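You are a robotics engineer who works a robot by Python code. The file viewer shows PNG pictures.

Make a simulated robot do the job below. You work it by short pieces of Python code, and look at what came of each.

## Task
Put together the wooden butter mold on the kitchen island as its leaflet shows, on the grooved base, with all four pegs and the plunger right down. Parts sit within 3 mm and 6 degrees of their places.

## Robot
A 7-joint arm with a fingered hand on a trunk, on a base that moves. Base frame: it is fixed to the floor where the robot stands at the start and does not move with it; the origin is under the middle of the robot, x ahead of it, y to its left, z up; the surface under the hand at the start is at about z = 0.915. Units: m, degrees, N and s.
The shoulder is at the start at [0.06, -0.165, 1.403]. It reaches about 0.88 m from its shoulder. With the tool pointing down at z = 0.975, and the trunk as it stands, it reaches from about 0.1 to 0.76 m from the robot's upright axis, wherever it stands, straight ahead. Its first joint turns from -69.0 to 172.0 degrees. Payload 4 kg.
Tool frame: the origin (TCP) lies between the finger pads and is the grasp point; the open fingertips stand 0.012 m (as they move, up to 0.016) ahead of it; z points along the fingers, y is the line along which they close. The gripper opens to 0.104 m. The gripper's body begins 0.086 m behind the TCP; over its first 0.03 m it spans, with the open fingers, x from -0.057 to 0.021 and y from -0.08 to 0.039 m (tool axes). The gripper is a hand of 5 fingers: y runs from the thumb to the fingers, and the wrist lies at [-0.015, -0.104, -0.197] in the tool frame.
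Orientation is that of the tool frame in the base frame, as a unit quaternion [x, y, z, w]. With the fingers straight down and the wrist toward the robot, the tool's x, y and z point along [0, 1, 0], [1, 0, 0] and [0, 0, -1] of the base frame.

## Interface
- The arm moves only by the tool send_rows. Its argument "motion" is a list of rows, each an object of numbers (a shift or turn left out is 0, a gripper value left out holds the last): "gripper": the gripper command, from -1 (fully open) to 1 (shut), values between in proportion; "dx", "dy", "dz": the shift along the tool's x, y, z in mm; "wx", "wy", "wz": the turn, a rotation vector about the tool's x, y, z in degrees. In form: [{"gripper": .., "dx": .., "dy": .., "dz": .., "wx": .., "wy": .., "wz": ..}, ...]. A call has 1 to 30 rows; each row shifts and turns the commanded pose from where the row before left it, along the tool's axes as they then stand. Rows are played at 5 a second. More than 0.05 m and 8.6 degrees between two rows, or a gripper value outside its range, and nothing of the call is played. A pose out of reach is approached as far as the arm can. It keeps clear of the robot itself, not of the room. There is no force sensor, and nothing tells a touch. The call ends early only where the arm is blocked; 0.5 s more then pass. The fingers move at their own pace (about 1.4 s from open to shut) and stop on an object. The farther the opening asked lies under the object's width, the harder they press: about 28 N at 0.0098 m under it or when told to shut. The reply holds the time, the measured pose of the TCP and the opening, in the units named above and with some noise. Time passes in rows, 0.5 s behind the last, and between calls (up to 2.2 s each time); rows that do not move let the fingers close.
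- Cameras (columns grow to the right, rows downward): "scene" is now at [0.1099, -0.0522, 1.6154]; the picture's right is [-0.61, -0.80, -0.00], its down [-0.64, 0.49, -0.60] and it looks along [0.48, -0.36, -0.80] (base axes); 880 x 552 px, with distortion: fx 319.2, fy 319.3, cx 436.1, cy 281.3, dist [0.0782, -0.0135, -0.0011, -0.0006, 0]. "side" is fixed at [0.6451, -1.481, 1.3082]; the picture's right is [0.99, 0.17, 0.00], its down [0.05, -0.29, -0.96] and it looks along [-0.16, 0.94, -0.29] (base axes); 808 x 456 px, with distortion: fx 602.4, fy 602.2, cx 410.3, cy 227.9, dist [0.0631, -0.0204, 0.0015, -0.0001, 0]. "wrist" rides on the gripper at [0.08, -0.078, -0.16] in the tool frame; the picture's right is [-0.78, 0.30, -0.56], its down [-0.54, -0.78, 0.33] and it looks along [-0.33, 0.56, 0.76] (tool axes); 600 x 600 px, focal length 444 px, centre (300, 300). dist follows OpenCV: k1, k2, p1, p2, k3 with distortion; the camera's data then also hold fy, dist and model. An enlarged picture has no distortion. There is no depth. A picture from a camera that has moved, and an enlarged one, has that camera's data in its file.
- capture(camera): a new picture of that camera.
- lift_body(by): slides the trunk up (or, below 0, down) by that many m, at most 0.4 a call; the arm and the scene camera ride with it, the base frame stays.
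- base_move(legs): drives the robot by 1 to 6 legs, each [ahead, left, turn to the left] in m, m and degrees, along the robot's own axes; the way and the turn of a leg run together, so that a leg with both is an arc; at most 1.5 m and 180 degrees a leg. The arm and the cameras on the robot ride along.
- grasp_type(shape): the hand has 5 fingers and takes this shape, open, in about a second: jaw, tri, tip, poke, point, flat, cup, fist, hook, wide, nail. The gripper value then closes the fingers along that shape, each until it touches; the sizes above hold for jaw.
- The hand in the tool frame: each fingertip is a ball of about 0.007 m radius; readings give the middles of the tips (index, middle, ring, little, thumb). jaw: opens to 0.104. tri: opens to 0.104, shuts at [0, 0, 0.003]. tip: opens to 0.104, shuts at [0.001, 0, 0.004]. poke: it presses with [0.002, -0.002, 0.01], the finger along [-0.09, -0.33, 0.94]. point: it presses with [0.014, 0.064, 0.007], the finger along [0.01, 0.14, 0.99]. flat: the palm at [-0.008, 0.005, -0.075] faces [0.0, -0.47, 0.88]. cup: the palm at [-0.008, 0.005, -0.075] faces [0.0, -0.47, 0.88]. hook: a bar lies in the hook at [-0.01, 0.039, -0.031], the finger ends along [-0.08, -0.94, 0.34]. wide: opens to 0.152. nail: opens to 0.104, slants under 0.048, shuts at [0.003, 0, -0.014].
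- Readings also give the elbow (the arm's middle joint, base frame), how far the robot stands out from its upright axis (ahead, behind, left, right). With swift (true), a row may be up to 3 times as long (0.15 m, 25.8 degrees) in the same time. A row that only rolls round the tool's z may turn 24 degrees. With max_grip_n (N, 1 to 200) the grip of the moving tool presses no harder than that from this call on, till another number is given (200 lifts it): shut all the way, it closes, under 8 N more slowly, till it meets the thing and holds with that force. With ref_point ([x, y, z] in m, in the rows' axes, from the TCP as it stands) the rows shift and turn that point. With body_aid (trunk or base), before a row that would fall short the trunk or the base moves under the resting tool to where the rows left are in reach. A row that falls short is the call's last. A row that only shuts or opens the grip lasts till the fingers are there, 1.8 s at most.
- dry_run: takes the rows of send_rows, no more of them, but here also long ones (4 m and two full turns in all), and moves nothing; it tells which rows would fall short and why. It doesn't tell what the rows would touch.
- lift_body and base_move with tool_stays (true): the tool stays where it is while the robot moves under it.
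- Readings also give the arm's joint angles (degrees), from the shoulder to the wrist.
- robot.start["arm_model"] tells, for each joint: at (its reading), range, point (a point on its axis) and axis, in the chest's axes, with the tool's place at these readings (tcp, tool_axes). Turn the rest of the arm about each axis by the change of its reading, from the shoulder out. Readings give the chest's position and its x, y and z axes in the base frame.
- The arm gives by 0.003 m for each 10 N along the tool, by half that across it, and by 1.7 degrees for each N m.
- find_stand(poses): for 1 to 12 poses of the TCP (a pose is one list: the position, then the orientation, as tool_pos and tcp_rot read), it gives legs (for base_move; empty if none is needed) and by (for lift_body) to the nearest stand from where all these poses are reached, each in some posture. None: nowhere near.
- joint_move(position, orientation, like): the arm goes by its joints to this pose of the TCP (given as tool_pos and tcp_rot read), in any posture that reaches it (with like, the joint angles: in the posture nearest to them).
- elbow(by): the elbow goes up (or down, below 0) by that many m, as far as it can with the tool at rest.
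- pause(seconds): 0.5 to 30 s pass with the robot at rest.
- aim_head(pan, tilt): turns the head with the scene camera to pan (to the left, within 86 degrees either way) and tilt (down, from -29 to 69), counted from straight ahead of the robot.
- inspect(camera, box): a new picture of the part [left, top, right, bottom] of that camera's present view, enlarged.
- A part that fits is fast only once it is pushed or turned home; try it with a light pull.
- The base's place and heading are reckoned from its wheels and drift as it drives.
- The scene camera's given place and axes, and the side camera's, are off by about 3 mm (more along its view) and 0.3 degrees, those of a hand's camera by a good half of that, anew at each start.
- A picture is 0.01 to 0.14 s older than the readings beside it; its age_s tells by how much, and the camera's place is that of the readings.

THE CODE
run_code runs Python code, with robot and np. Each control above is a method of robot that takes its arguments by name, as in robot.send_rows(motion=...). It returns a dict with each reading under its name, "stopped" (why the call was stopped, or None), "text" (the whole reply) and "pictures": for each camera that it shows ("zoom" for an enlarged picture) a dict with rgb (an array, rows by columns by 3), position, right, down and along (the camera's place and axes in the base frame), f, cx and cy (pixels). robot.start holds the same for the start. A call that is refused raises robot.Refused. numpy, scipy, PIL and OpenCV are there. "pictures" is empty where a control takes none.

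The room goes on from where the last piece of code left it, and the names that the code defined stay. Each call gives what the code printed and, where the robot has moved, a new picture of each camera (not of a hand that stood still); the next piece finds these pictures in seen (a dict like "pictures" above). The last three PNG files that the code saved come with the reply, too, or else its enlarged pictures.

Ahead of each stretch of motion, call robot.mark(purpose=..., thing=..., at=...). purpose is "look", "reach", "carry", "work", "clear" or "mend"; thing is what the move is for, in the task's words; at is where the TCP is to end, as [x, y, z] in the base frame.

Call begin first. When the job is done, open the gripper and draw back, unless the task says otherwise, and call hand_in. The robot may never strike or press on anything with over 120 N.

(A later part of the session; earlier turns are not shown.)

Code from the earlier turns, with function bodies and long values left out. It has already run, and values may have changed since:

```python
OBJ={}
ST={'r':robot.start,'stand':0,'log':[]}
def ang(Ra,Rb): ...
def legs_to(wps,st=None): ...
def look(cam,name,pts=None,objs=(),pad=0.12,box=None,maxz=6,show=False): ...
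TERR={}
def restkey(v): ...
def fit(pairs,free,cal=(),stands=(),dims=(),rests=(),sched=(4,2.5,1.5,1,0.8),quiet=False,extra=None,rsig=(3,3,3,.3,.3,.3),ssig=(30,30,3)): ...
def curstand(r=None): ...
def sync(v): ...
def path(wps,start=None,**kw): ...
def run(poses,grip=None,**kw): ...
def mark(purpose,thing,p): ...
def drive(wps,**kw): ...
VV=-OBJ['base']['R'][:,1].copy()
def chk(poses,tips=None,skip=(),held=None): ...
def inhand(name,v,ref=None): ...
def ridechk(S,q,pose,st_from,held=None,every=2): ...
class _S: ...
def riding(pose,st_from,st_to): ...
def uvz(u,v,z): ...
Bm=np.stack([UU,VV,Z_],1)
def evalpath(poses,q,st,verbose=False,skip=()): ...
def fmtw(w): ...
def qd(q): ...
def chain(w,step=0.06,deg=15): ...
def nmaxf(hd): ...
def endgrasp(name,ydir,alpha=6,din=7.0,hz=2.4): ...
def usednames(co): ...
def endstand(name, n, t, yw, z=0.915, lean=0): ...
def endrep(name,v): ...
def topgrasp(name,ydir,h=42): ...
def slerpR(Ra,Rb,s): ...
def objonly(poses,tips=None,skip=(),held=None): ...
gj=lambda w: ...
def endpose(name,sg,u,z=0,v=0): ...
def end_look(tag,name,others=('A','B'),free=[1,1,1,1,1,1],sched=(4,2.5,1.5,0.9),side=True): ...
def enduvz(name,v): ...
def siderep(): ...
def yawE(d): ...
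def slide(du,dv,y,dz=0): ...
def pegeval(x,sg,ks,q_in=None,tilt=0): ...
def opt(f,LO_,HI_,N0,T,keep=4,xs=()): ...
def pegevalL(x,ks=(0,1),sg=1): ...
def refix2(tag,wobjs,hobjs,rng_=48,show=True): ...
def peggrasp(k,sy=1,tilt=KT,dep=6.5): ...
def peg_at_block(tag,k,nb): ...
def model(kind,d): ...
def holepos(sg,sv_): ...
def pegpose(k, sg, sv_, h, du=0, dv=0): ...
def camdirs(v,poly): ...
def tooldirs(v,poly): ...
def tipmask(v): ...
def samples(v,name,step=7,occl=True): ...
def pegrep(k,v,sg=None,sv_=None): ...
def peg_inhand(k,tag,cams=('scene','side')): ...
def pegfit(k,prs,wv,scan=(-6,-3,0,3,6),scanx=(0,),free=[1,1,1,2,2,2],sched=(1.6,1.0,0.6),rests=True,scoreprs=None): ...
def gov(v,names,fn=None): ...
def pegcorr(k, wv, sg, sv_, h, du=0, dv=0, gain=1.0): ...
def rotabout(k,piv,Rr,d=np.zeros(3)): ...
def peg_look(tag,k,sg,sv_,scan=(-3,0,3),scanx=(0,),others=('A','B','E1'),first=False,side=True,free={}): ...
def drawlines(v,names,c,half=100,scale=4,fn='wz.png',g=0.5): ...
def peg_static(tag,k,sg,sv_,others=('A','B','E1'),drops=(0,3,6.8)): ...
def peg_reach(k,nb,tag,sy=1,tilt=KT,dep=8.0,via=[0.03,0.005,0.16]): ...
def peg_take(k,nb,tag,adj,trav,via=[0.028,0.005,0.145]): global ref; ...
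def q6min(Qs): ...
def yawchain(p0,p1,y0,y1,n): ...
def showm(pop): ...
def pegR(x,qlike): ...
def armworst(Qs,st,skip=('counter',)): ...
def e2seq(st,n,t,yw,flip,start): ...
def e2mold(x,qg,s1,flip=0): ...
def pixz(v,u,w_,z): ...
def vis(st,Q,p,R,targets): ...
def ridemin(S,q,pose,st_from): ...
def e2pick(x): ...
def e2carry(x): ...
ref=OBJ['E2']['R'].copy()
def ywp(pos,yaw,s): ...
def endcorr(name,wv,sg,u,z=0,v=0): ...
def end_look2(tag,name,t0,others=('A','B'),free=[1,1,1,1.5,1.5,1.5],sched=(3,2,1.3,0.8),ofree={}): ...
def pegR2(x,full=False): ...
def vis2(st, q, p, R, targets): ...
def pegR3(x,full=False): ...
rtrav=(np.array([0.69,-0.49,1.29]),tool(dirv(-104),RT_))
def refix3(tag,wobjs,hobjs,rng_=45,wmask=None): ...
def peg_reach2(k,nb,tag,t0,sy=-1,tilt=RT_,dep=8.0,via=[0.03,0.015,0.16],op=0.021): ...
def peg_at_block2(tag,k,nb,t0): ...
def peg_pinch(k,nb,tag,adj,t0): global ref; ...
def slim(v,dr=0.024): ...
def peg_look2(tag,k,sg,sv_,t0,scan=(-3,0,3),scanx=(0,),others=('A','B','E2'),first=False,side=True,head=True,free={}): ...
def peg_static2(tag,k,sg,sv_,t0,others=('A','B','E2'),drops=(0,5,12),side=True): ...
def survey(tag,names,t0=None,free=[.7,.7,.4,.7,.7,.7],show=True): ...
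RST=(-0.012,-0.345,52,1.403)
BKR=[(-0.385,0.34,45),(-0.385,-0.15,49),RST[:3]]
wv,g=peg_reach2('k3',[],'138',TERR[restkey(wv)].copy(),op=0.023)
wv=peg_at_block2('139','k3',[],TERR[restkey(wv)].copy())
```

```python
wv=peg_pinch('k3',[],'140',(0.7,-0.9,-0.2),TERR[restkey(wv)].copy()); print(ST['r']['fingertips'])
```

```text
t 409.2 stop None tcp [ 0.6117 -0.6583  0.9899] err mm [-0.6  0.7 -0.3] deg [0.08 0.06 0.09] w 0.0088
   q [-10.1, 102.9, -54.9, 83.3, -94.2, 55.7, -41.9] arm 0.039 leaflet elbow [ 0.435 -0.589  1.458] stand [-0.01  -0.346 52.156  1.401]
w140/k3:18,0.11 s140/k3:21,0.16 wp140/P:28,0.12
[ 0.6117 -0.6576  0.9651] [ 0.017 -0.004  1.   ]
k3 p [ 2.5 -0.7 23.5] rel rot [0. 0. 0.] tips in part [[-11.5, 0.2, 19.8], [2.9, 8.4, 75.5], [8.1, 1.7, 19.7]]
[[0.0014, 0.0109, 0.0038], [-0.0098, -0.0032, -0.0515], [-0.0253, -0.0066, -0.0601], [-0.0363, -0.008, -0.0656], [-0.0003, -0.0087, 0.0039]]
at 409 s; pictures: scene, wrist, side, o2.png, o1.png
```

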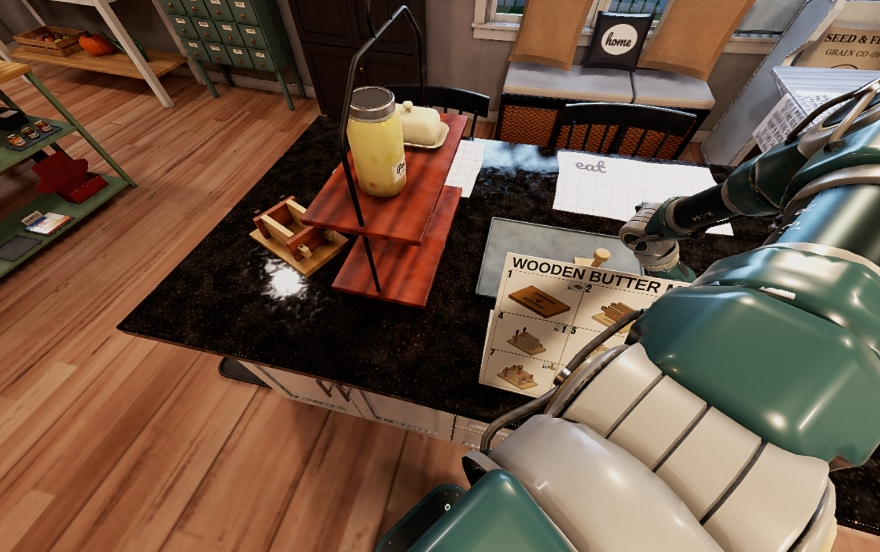

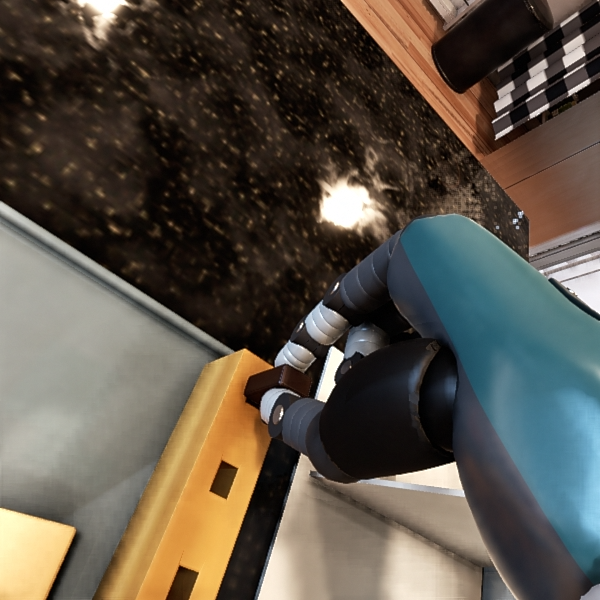

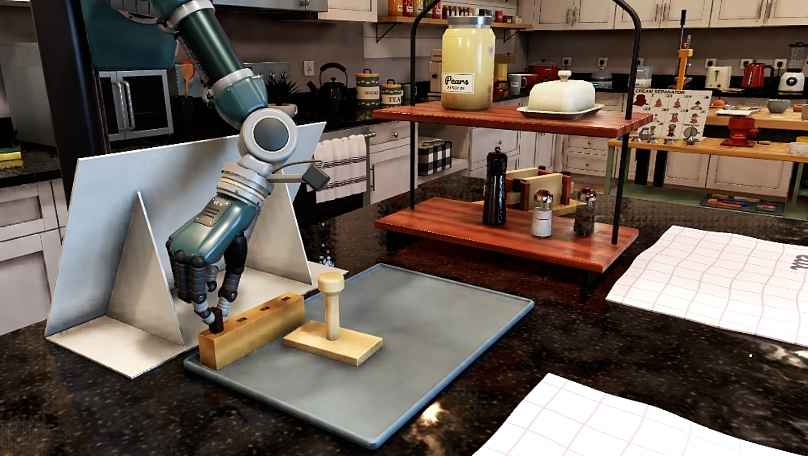

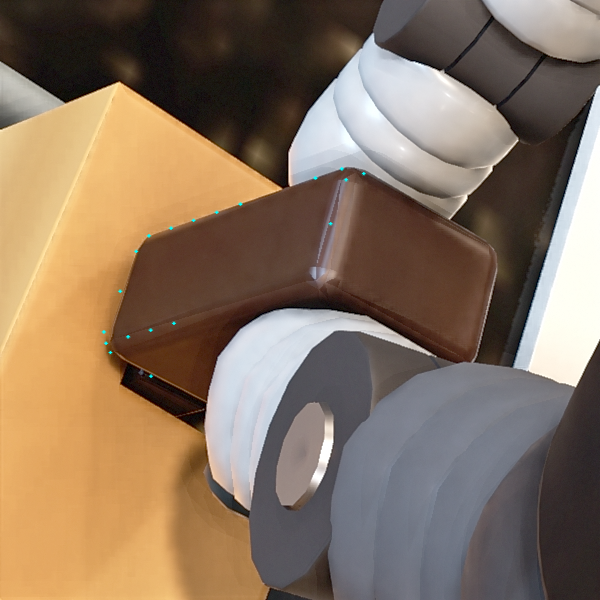

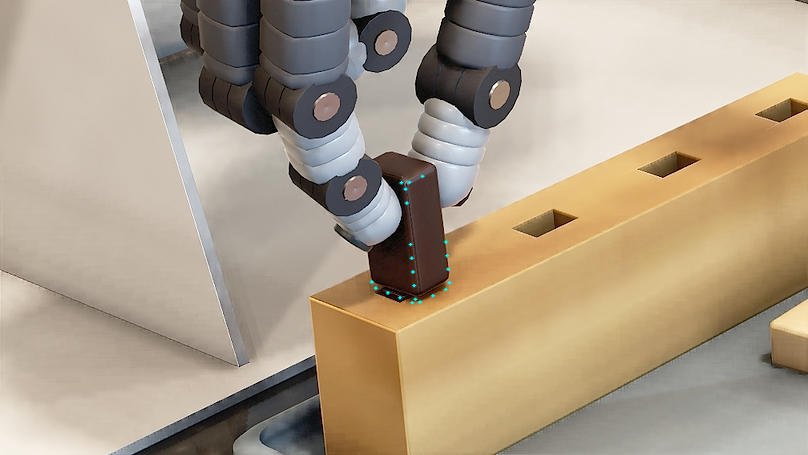

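```python
p1,R=ST['cmd']; t0_=TERR[restkey(wv)].copy(); mark('carry','peg',rtrav[0])
up1=[(p1+[0,0,z/1e3],R) for z in (4,12,22,33,46)]
Pl=up1+path([(p1+[0.028,0.02,0.145],R),rtrav],start=up1[-1],v=0.045,w=7,ease=False)
w_=evalpath(Pl,np.radians(ST['r']['joint angles']),curstand())[1]; print(fmtw(w_)); assert w_['hand']>0.02 and w_['e']<0.001
run(Pl,1.0); print(ST['r']['fingertips'])
wv=tipmask(look('wrist','w141',objs=['k3'],pad=0.4)); sv=look('side','s141',objs=['k3'],pad=0.5); hv=look('scene','h141',objs=['k3'],pad=0.5); wp=look('wrist','wp141',objs=['P'],pad=0.2); TERR[restkey(wv)]=t0_
pegfit('k3',[(wv,'k3')],wv,scan=(-3,0,3),scanx=(-3,0,3),rests=False); inhand('k3',wv,ref)
fit([(wp,'P'),(sv,'k3'),(hv,'k3')],{},rests=[wv],sched=(5,3,2,1.2),rsig=(5,5,5,.4,.4,.4))
fit([(wv,'k3'),(sv,'k3'),(hv,'k3')],{'k3':[1,1,1,2,2,2]},rests=[wv],sched=(1.6,1,0.6),rsig=(5,5,5,.3,.3,.3)); inhand('k3',wv,ref); pegrep('k3',wv)
gov(wv,['k3']); gov(sv,['k3']); gov(hv,['k3'])
RMS=(0.004,0.53,42,1.403); FWR=[(-0.385,-0.15,49),(-0.385,0.37,45),RMS[:3]]
L,S=legs_to(FWR); ridechk(S,np.radians(ST['r']['joint angles']),ST['cmd'],curstand(),held='k3')
# head view of the near hole for some stands
qn=np.radians(ST['r']['joint angles']); tgp=pegpose('k3',-1,-1,3)
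for st in [(0.004,0.515,43,1.403),(0.004,0.53,42,1.403),(0.006,0.56,40,1.403),(0.01,0.55,37,1.403),(0.01,0.60,36,1.403),(0.0,0.50,40,1.403)]:
    e=riding(ST['cmd'],curstand(),st); Pp_=chain([e,(tgp[0]+[0.008,0.04,0.115],tgp[1]),tgp],step=0.03); q,w_,_,_=evalpath(Pp_,qn,st); q2=evalpath(chain([tgp,(tgp[0]-[0,0,0.03],tgp[1])],step=0.01),q,st)[0]
    print(st,qd(q),qd(q2),vis2(st,q,*tgp,[uvz(-81,-40,48),uvz(-81,-40,90)]),fmtw(w_))
```

```text
e 0.000 arm 0.040 jm 18.062 selfc 0.219 hand 0.042
t 412.3 stop None tcp [ 0.6885 -0.4866  1.2903] err mm [-1.5  3.4  0.3] deg [-0.1   0.25  0.47] w 0.0088
   q [-21.1, 130.4, -21.3, 71.7, -62.2, 94.0, -51.0] arm 0.274 jar elbow [ 0.423 -0.487  1.595] stand [-0.01  -0.346 52.156  1.401]
[[0.0014, 0.0109, 0.0038], [-0.0092, -0.0026, -0.0594], [-0.0263, -0.0039, -0.0654], [-0.0369, -0.005, -0.0707], [0.0008, -0.0088, 0.0029]]
scores [0.5, 0.61, 0.19, 0.59, 0.76, 0.77, 0.23, 0.77, 0.76]
k3 p [ 3.2 -0.8 23.4] rel rot [ 1.43  1.16 -0.38] tips in part [[-11.1, 0.5, 20.0], [4.4, 6.4, 83.4], [8.6, 0.8, 20.4]]
wp141/P:165,0.13 s141/k3:72,0.21 h141/k3:62,0.45
w141/k3:74,0.08 s141/k3:72,0.10 h141/k3:56,0.23
k3 p [ 3.1 -0.5 23.8] rel rot [ 1.71  1.42 -1.92] tips in part [[-10.7, 0.5, 20.4], [5.4, 5.7, 83.7], [9.1, 0.3, 20.7]]
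k3 axis [-0.012 -0.034  0.999]
arm jar255 jar227 frame212 frame188 frame188 frame169 frame135 frame137 frame175 frame238 frame269 frame270 jar285 jar292 jar314
0:leaflet149 1:leaflet113 2:leaflet79 3:leaflet52 4:leaflet42 5:leaflet56 6:leaflet86 7:leaflet120 8:leaflet153 9:leaflet186 10:frame163 11:frame140 12:frame108 13:frame82 14:frame74 15:frame79 16:frame102 17:frame136 18:frame174 19:shelfU199 20:shelfU170 21:shelfU144 22:shelfU126 23:shelfU119 24:shelfU125 25:shelfU136 26:shelfU148 27:shelfU160 28:shelfU171 29:shelfU182
foot 0.343
(0.004, 0.515, 43, 1.403) [-28 111 -30  88 -78  70 -29] [-35 106 -23  85 -82  71 -28] [-0.003, -0.002] e 0.000 arm 0.170 jm 18.051 selfc 0.219 hand 0.070
(0.004, 0.53, 42, 1.403) [-28 111 -30  87 -78  70 -31] [-35 106 -23  84 -83  71 -29] [-0.003, -0.001] e 0.000 arm 0.170 jm 18.115 selfc 0.219 hand 0.070
(0.006, 0.56, 40, 1.403) [-29 110 -30  85 -80  70 -34] [-35 105 -22  82 -84  71 -32] [-0.002, -0.001] e 0.000 arm 0.170 jm 18.236 selfc 0.220 hand 0.070
(0.01, 0.55, 37, 1.403) [-39 114 -20  86 -78  70 -32] [-48 111 -12  83 -80  69 -31] [0.003, 0.004] e 0.000 arm 0.170 jm 17.997 selfc 0.219 hand 0.070
(0.01, 0.6, 36, 1.403) [-34 110 -24  81 -81  70 -38] [-43 106 -14  78 -84  70 -37] [0.001, 0.001] e 0.000 arm 0.170 jm 18.501 selfc 0.221 hand 0.070
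(0.0, 0.5, 40, 1.403) [-41 116 -18  88 -75  70 -28] [-50 114 -11  85 -76  69 -27] [0.003, 0.005] e 0.000 arm 0.170 jm 17.690 selfc 0.218 hand 0.070
at 412 s; pictures: scene, wrist, side, w141.png, s141.png, h141.png
```

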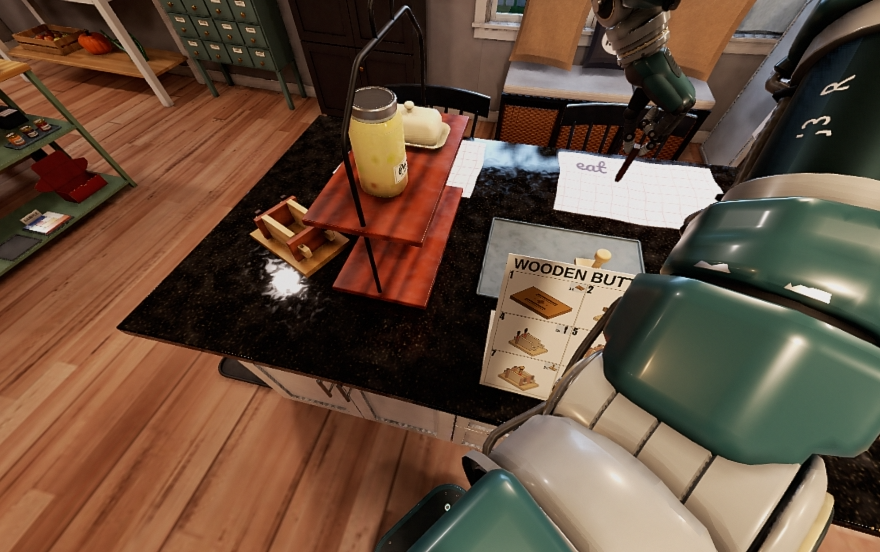

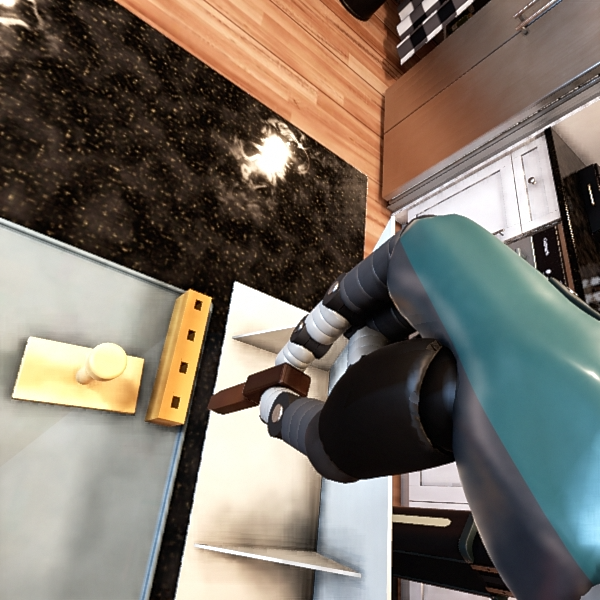

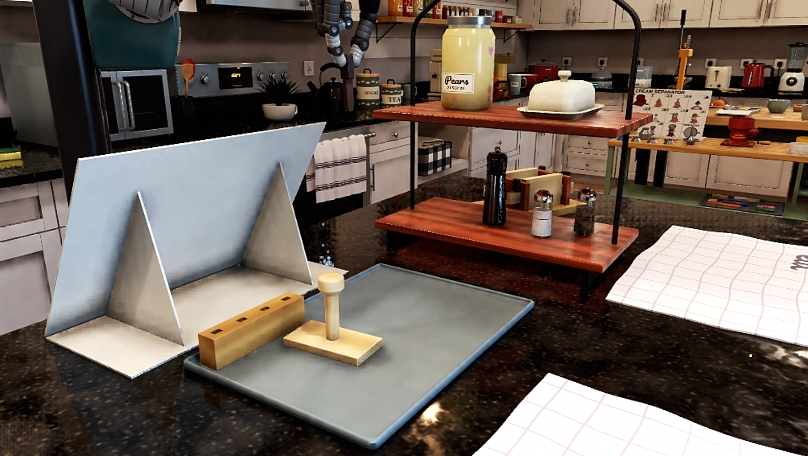

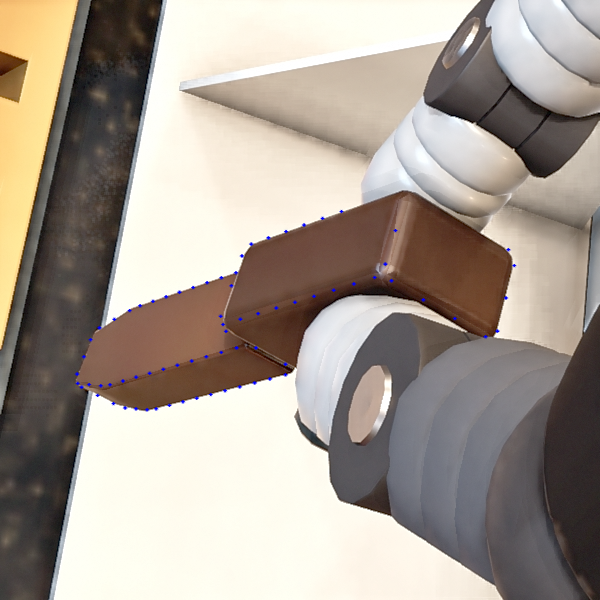

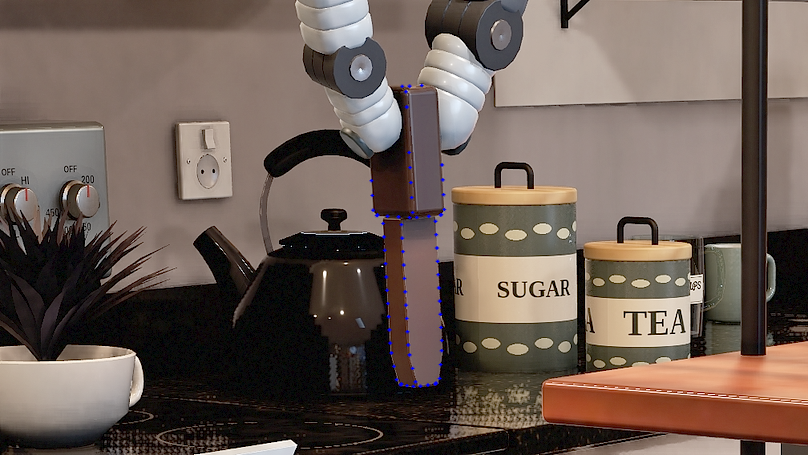

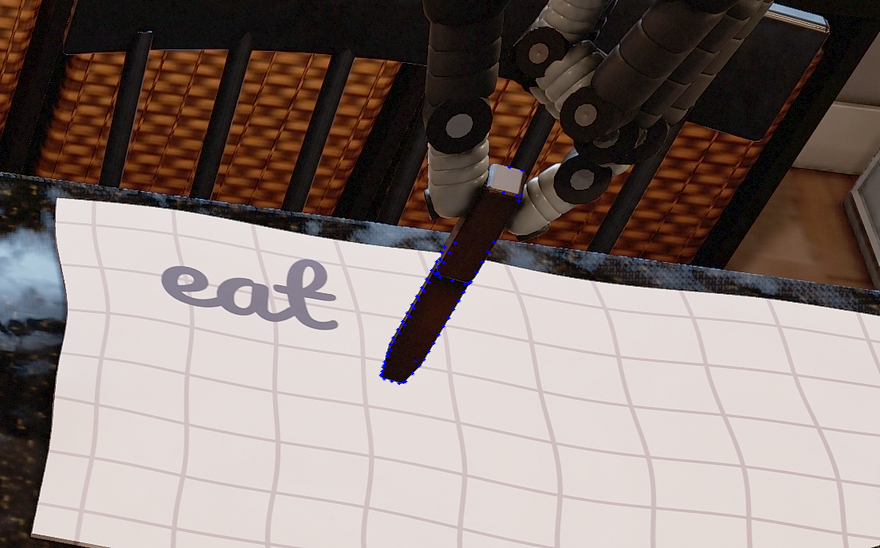

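```python
wP=look('wrist','wP141',objs=['P'],pts=[OBJ['P']['p']+[0,0,0.1]],pad=0.15); sP=look('side','sP141',objs=['P'],pts=[OBJ['P']['p']+[0,0,0.1]],pad=0.2)
RMS=(0.006,0.55,39.5,1.403); FWR=[(-0.385,-0.15,49),(-0.385,0.38,44),RMS[:3]]
print(ridemin(legs_to(FWR)[1],np.radians(ST['r']['joint angles']),ST['cmd'],curstand()))
mark('carry','peg (right end board, near side)',pegpose('k3',-1,-1,8)[0])
drive(FWR)
wv=refix3('142',['base','A','B','E1','E2'],['base','B','E1'],wmask=tipmask)
wk=tipmask(look('wrist','w142k',objs=['k3'],pad=0.4)); hk=look('scene','h142k',objs=['k3'],pad=0.5); sk=look('side','s142k',objs=['k3'],pad=0.6); wm=tipmask(look('wrist','w142m',objs=['base'],pad=0.1))
pegfit('k3',[(wk,'k3'),(hk,'k3')],wk,scan=(-3,0,3),scanx=(0,),rests=False)
fit([(wm,o) for o in ('base','A','B','E1','E2')]+[(wk,'k3'),(hk,'k3'),(sk,'k3')],{'k3':[1,1,1,2,2,2]},rests=[wk],sched=(2,1.3,0.8),rsig=(5,5,5,.3,.3,.3)); inhand('k3',wk,ref); sync(wk); t0_=TERR[restkey(wk)].copy()
gov(hk,['k3'],'o3.png')
```

```text
0.0760013341444095
legs [[-0.0872, 0.4143, -3.16], [0.3846, 0.3649, -5.0], [0.405, -0.1336, -4.5]]
t 420.8 stop None tcp [0.6699 0.2717 1.29  ] err mm [0. 0. 0.] deg [0. 0. 0.] w 0.0086
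   q [-21.2, 130.4, -21.1, 71.9, -62.4, 93.8, -50.6] arm 0.331 jar elbow [0.405 0.328 1.595] stand [ 0.013  0.559 39.756  1.402]
w142/base:129,0.24 w142/A:77,0.42 w142/B:82,0.26 w142/E1:72,0.49 w142/E2:61,0.30 h142/base:86,0.04 h142/B:76,0.23 h142/E1:81,0.24
sync [0.6573 0.2664 1.2891] terr [-3.01 -2.41 -0.9  -0.02 -0.04  0.02]
drift change [-7.52  1.96 -0.42] [ 0.005  0.561 39.337  1.402]
scores [0.57, 0.57, 0.56]
w142m/base:220,0.13 w142m/A:127,0.20 w142m/B:128,0.23 w142m/E1:127,0.18 w142m/E2:103,0.22 w142k/k3:68,0.12 h142k/k3:52,0.12 s142k/k3:66,0.19
k3 p [ 2.5 -0.7 24. ] rel rot [ 2.25  0.94 -1.93] tips in part [[-10.7, 0.1, 20.8], [5.9, 5.8, 83.9], [8.6, 0.5, 20.4]]
sync [0.6577 0.2664 1.2895] terr [-2.65 -2.41 -0.51 -0.02  0.02  0.03]
at 421 s; pictures: scene, wrist, side, o1.png, o2.png, o3.png
```

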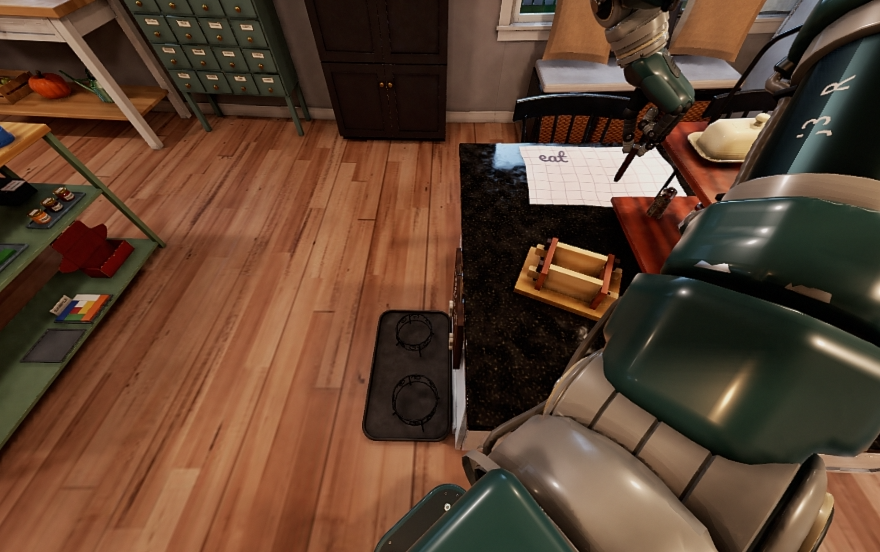

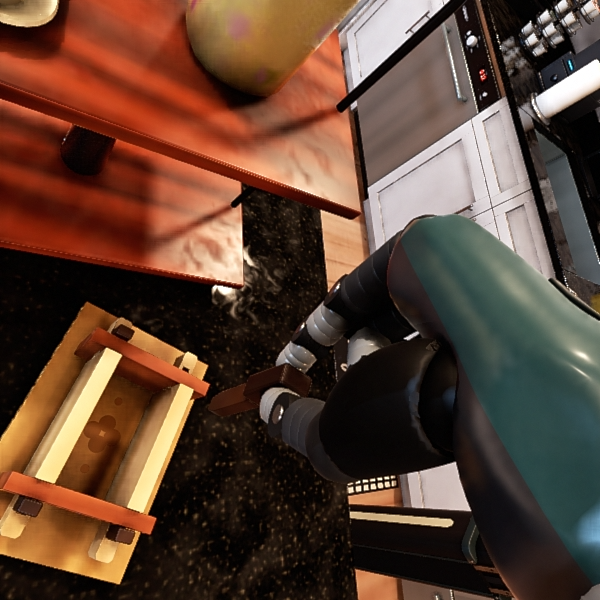

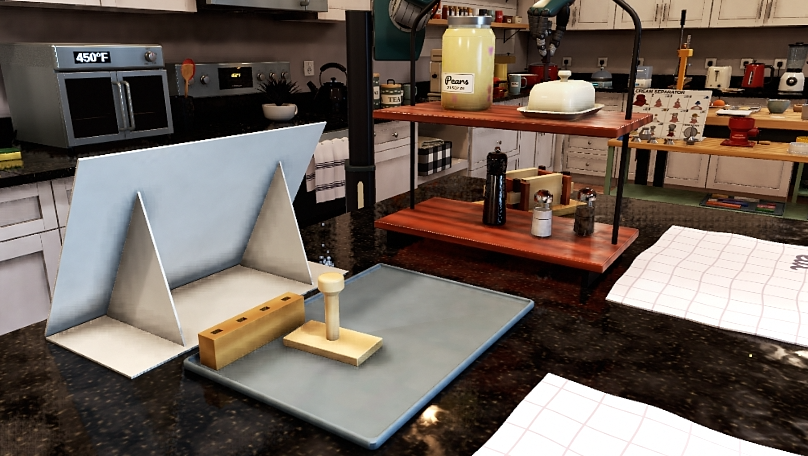

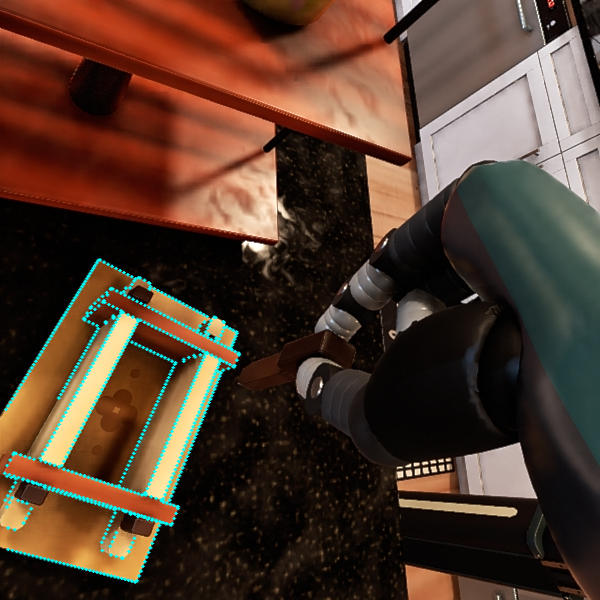

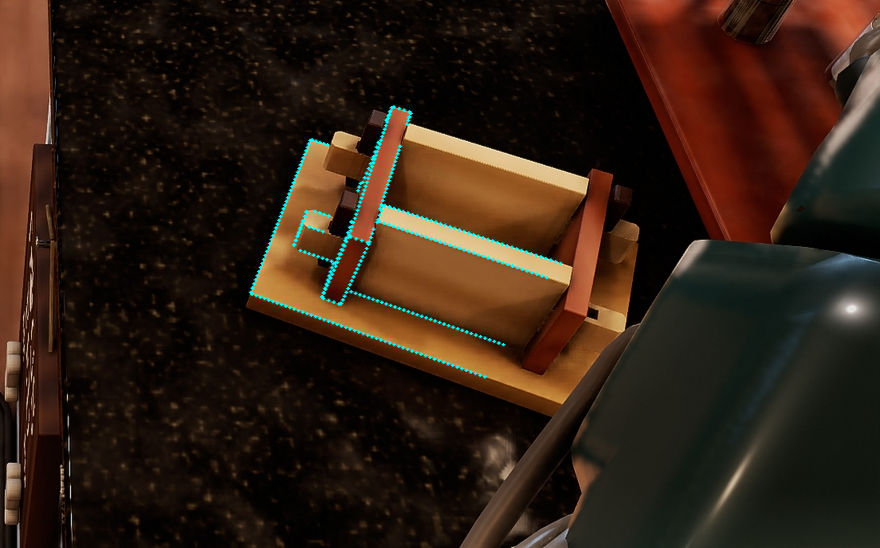

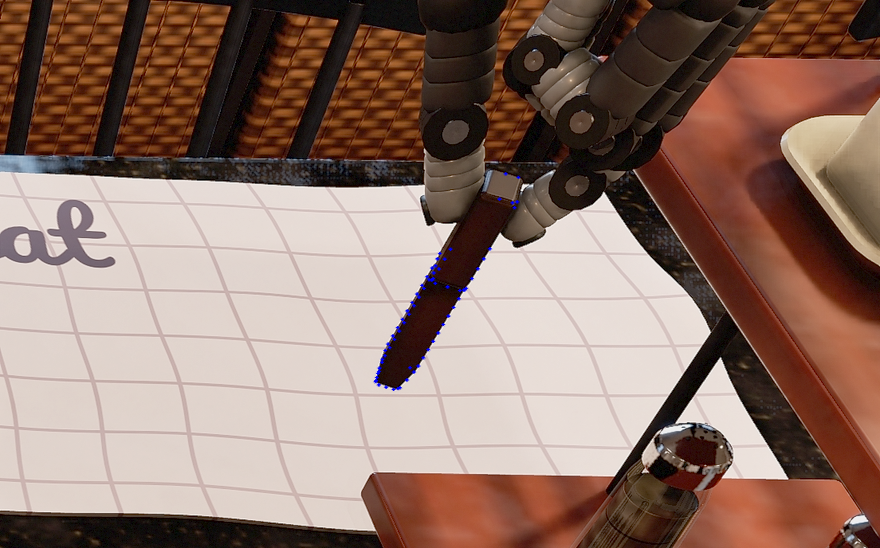

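```python
tgp=pegpose('k3',-1,-1,9,du=-2.5,dv=1.2)
Pp_=path([(tgp[0]+[0.02,0.025,0.115],tgp[1]),(tgp[0]+[0,0.0,0.036],tgp[1]),tgp],v=0.035,w=6)
w_=evalpath(Pp_,np.radians(ST['r']['joint angles']),curstand())[1]; print(fmtw(w_)); m_=objonly(Pp_,held='k3'); chk(Pp_); assert m_>0.0028 and w_['hand']>0.022
mark('carry','peg (right end board, near side)',pegpose('k3',-1,-1,-26)[0]); run(Pp_,1.0)
wv,d=peg_look2('143','k3',-1,-1,t0_,first=True,side=False)
```

```text
e 0.000 arm 0.171 jm 17.765 selfc 0.218 hand 0.053
A207 B187 B160 B132 B104 B76 B50 E222 E25 E24
0:shelfU183 1:shelfU167 2:shelfU148 3:shelfU128 4:shelfU109 5:shelfU94 6:shelfU78 7:B71 8:B48 9:B37
t 423.2 stop None tcp [0.5696 0.2    1.0543] err mm [-0.7 -0.9 -0.5] deg [-0.17  0.21 -0.04] w 0.0086
   q [-27.8, 111.6, -30.0, 86.7, -80.3, 70.9, -32.1] arm 0.177 shelfU elbow [0.412 0.267 1.497] stand [ 0.005  0.561 39.337  1.403]
scores [0.53, 0.52, 0.52]
k3 tip-hole (u,v,z) [-3.82  0.15  9.54] top leans u 0.1 v 0.5 yaw -0.8
k3 p [ 2.1 -0.3 24.7] rel rot [ 2.23  0.87 -1.32] tips in part [[-10.3, -0.4, 21.4], [6.2, 5.5, 84.5], [8.9, 0.2, 21.0]]
true-cmd (uvz) [-0.8  -0.09  1.15] terr [-2.33 -2.59  1.23  0.25  0.24 -0.06]
at 423 s; pictures: scene, wrist, side, w143.png, h143.png, s143.png
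```

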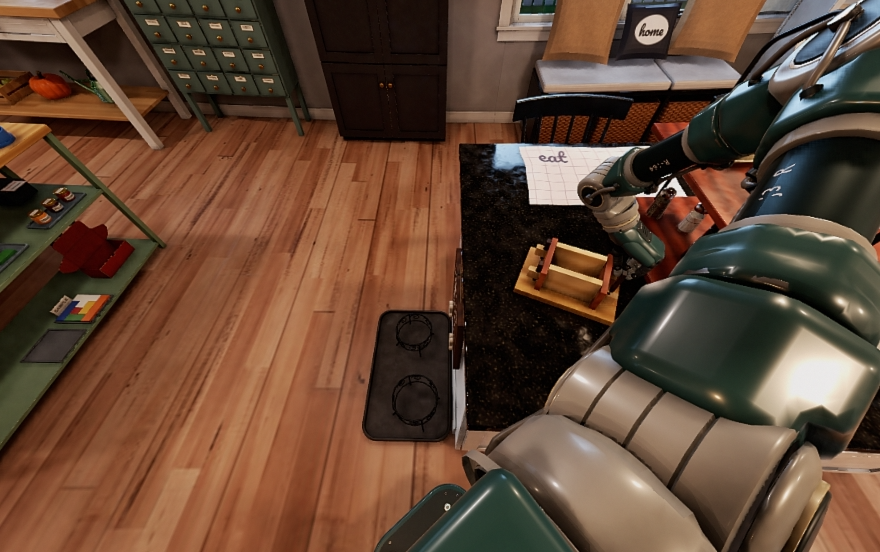

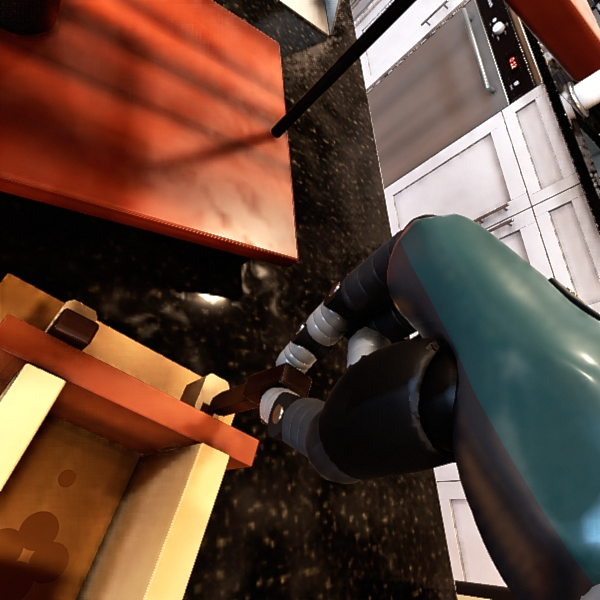

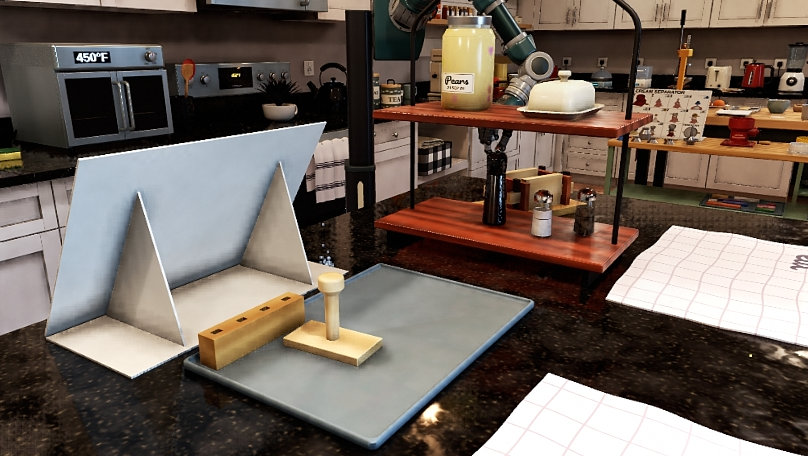

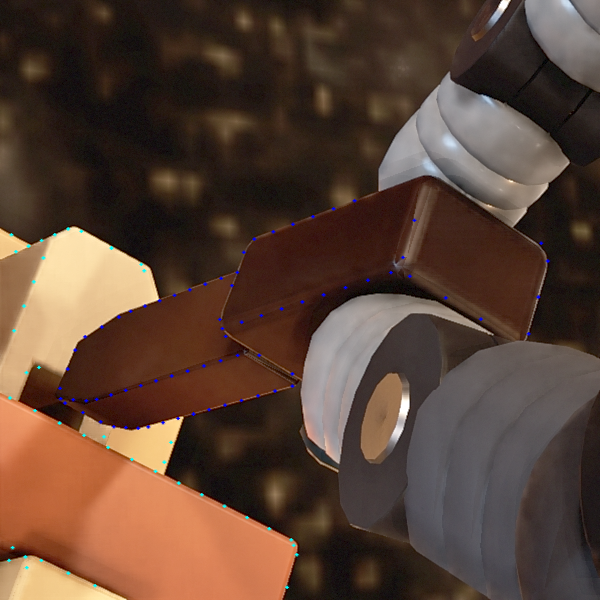

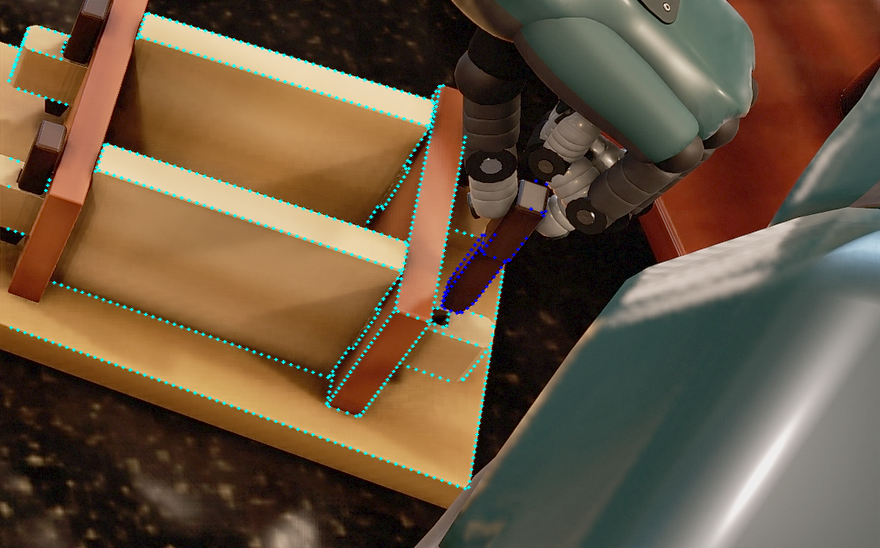

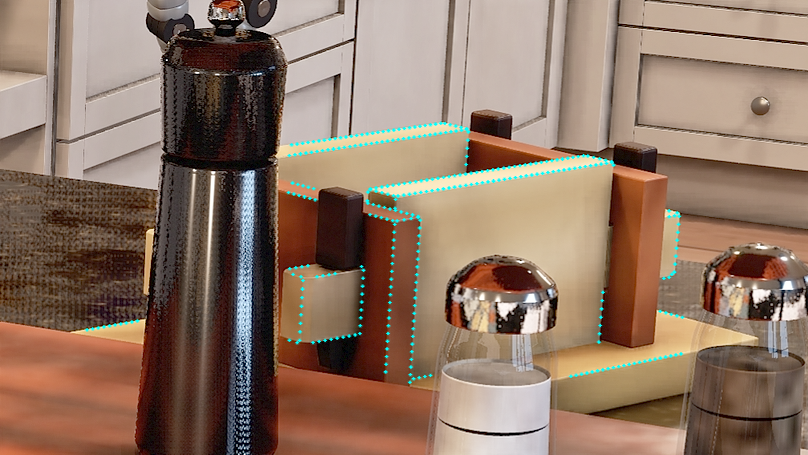

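```python
pc=pegcorr('k3',wv,-1,-1,2.0,du=-0.5,dv=0.0)
print('move uvz',((pc[0]-ST['cmd'][0])@Bm*1e3).round(2),'rot',ang(pc[1],ST['cmd'][1]))
run(path([pc],v=0.004,w=1.2),1.0)
wv,d=peg_look2('144','k3',-1,-1,TERR[restkey(wv)].copy(),side=False)
```

```text
move uvz [ 3.17 -0.71 -7.54] rot 0.9398453147973767
t 424.9 stop None tcp [0.5711 0.2035 1.0469] err mm [ 0.3 -0.5 -0.4] deg [-0.    0.11 -0.18] w 0.0087
   q [-28.9, 110.9, -28.7, 87.0, -81.6, 70.4, -31.0] arm 0.179 shelfU elbow [0.413 0.267 1.493] stand [ 0.006  0.562 39.281  1.403]
scores [0.47, 0.49, 0.48]
k3 tip-hole (u,v,z) [-0.53 -0.22  2.33] top leans u 0.6 v -0.3 yaw 0.4
k3 p [ 2.4 -0.6 24.1] rel rot [ 1.41  0.91 -1.7 ] tips in part [[-11.1, -0.0, 21.5], [4.8, 5.8, 84.0], [9.4, 0.2, 21.0]]
true-cmd (uvz) [-0.74 -1.04  0.94] terr [-4.14 -2.54  0.86  0.12 -0.01  0.05]
at 425 s; pictures: scene, wrist, side, w144.png, h144.png, s144.png
```

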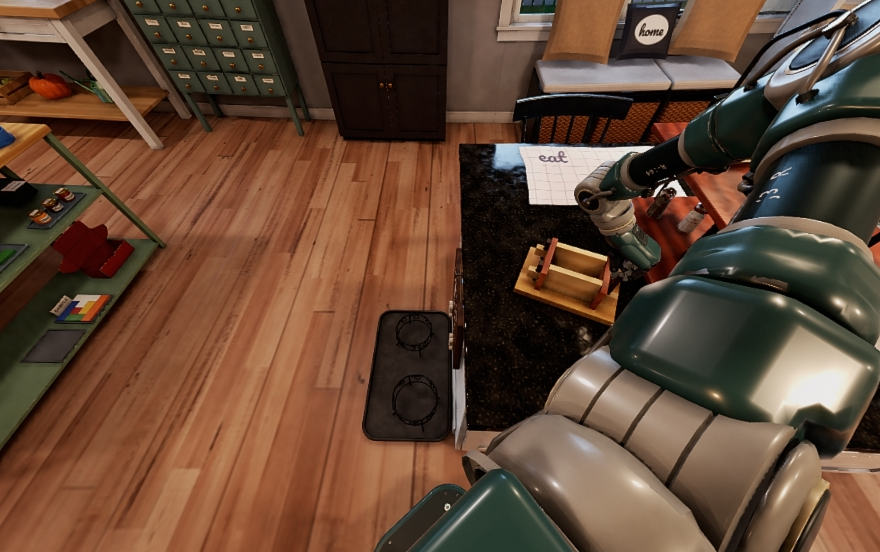

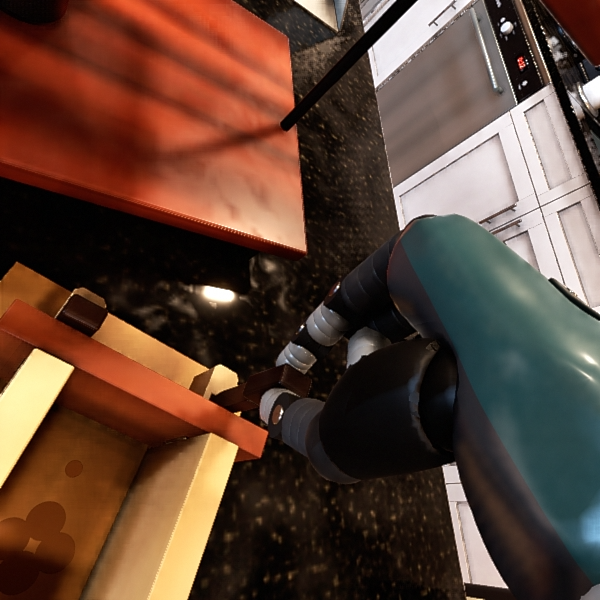

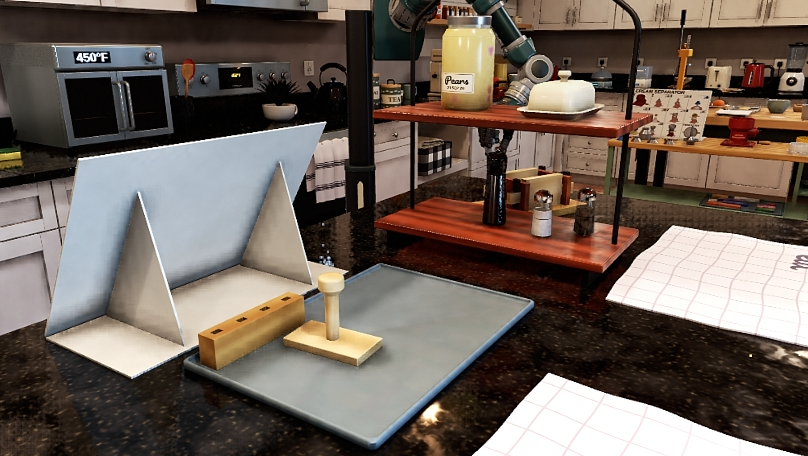

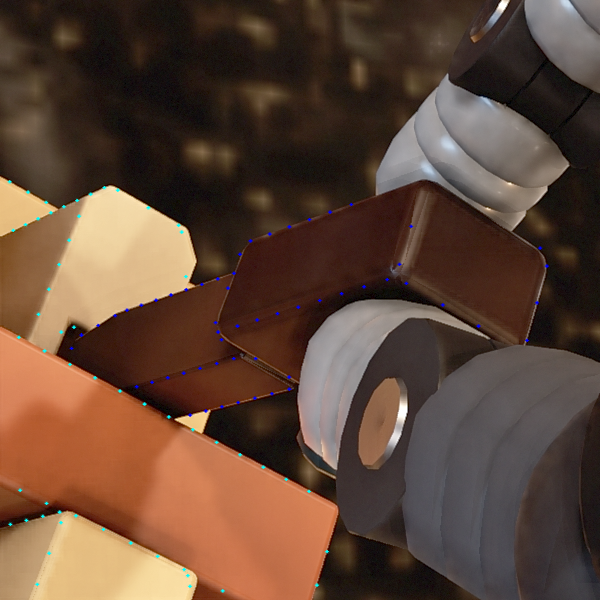

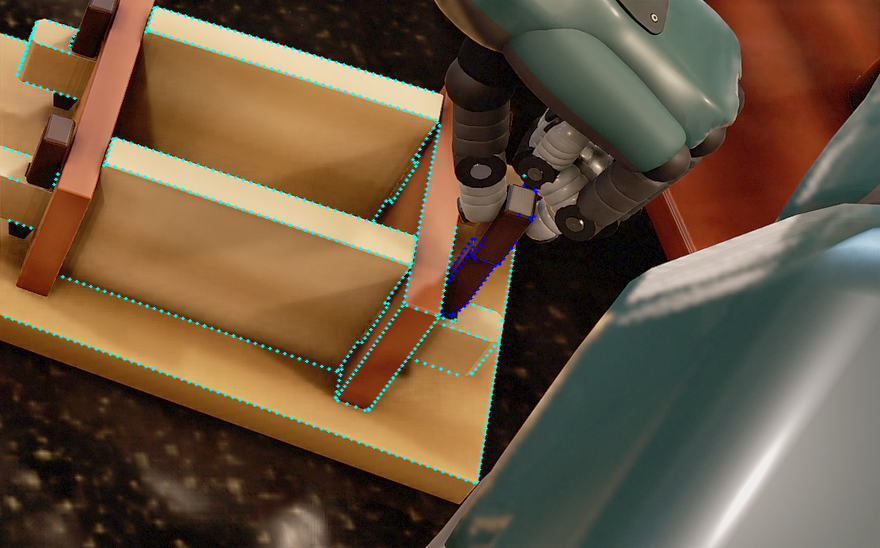

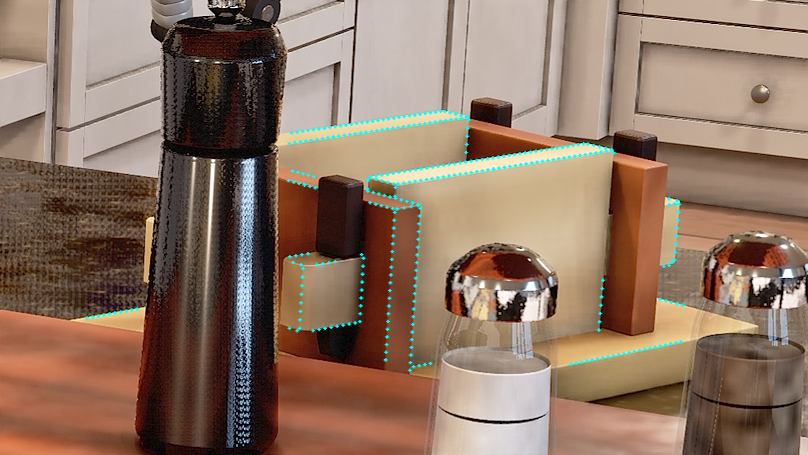

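```python
p,R=ST['cmd']; dl=0.0*VV
mark('work','peg (right end board, near side)',p-[0,0,0.028])
run([(p+dl-[0,0,z/1e3],R) for z in (1.0,3.0,4.8)],1.0)
wv,d=peg_look2('145','k3',-1,-1,TERR[restkey(wv)].copy(),side=False)
```

```text
t 425.8 stop None tcp [0.57   0.2047 1.0422] err mm [-0.8  0.6 -0.3] deg [-0.06  0.14 -0.24] w 0.0087
   q [-30.0, 110.1, -27.4, 86.5, -82.2, 70.7, -30.8] arm 0.178 shelfU elbow [0.414 0.266 1.488] stand [ 0.006  0.562 39.257  1.403]
scores [0.48, 0.5, 0.48]
k3 tip-hole (u,v,z) [-0.1  -0.06 -2.13] top leans u 0.8 v -0.1 yaw 0.8
k3 p [ 2.5 -0.6 23.8] rel rot [ 1.27  0.7  -2.17] tips in part [[-11.2, 0.2, 21.2], [4.7, 6.2, 83.7], [9.3, 0.2, 20.8]]
true-cmd (uvz) [-0.23 -0.78  1.  ] terr [-2.64 -3.25  0.81  0.15 -0.03  0.12]
at 426 s; pictures: scene, wrist, side, w145.png, h145.png, s145.png
```

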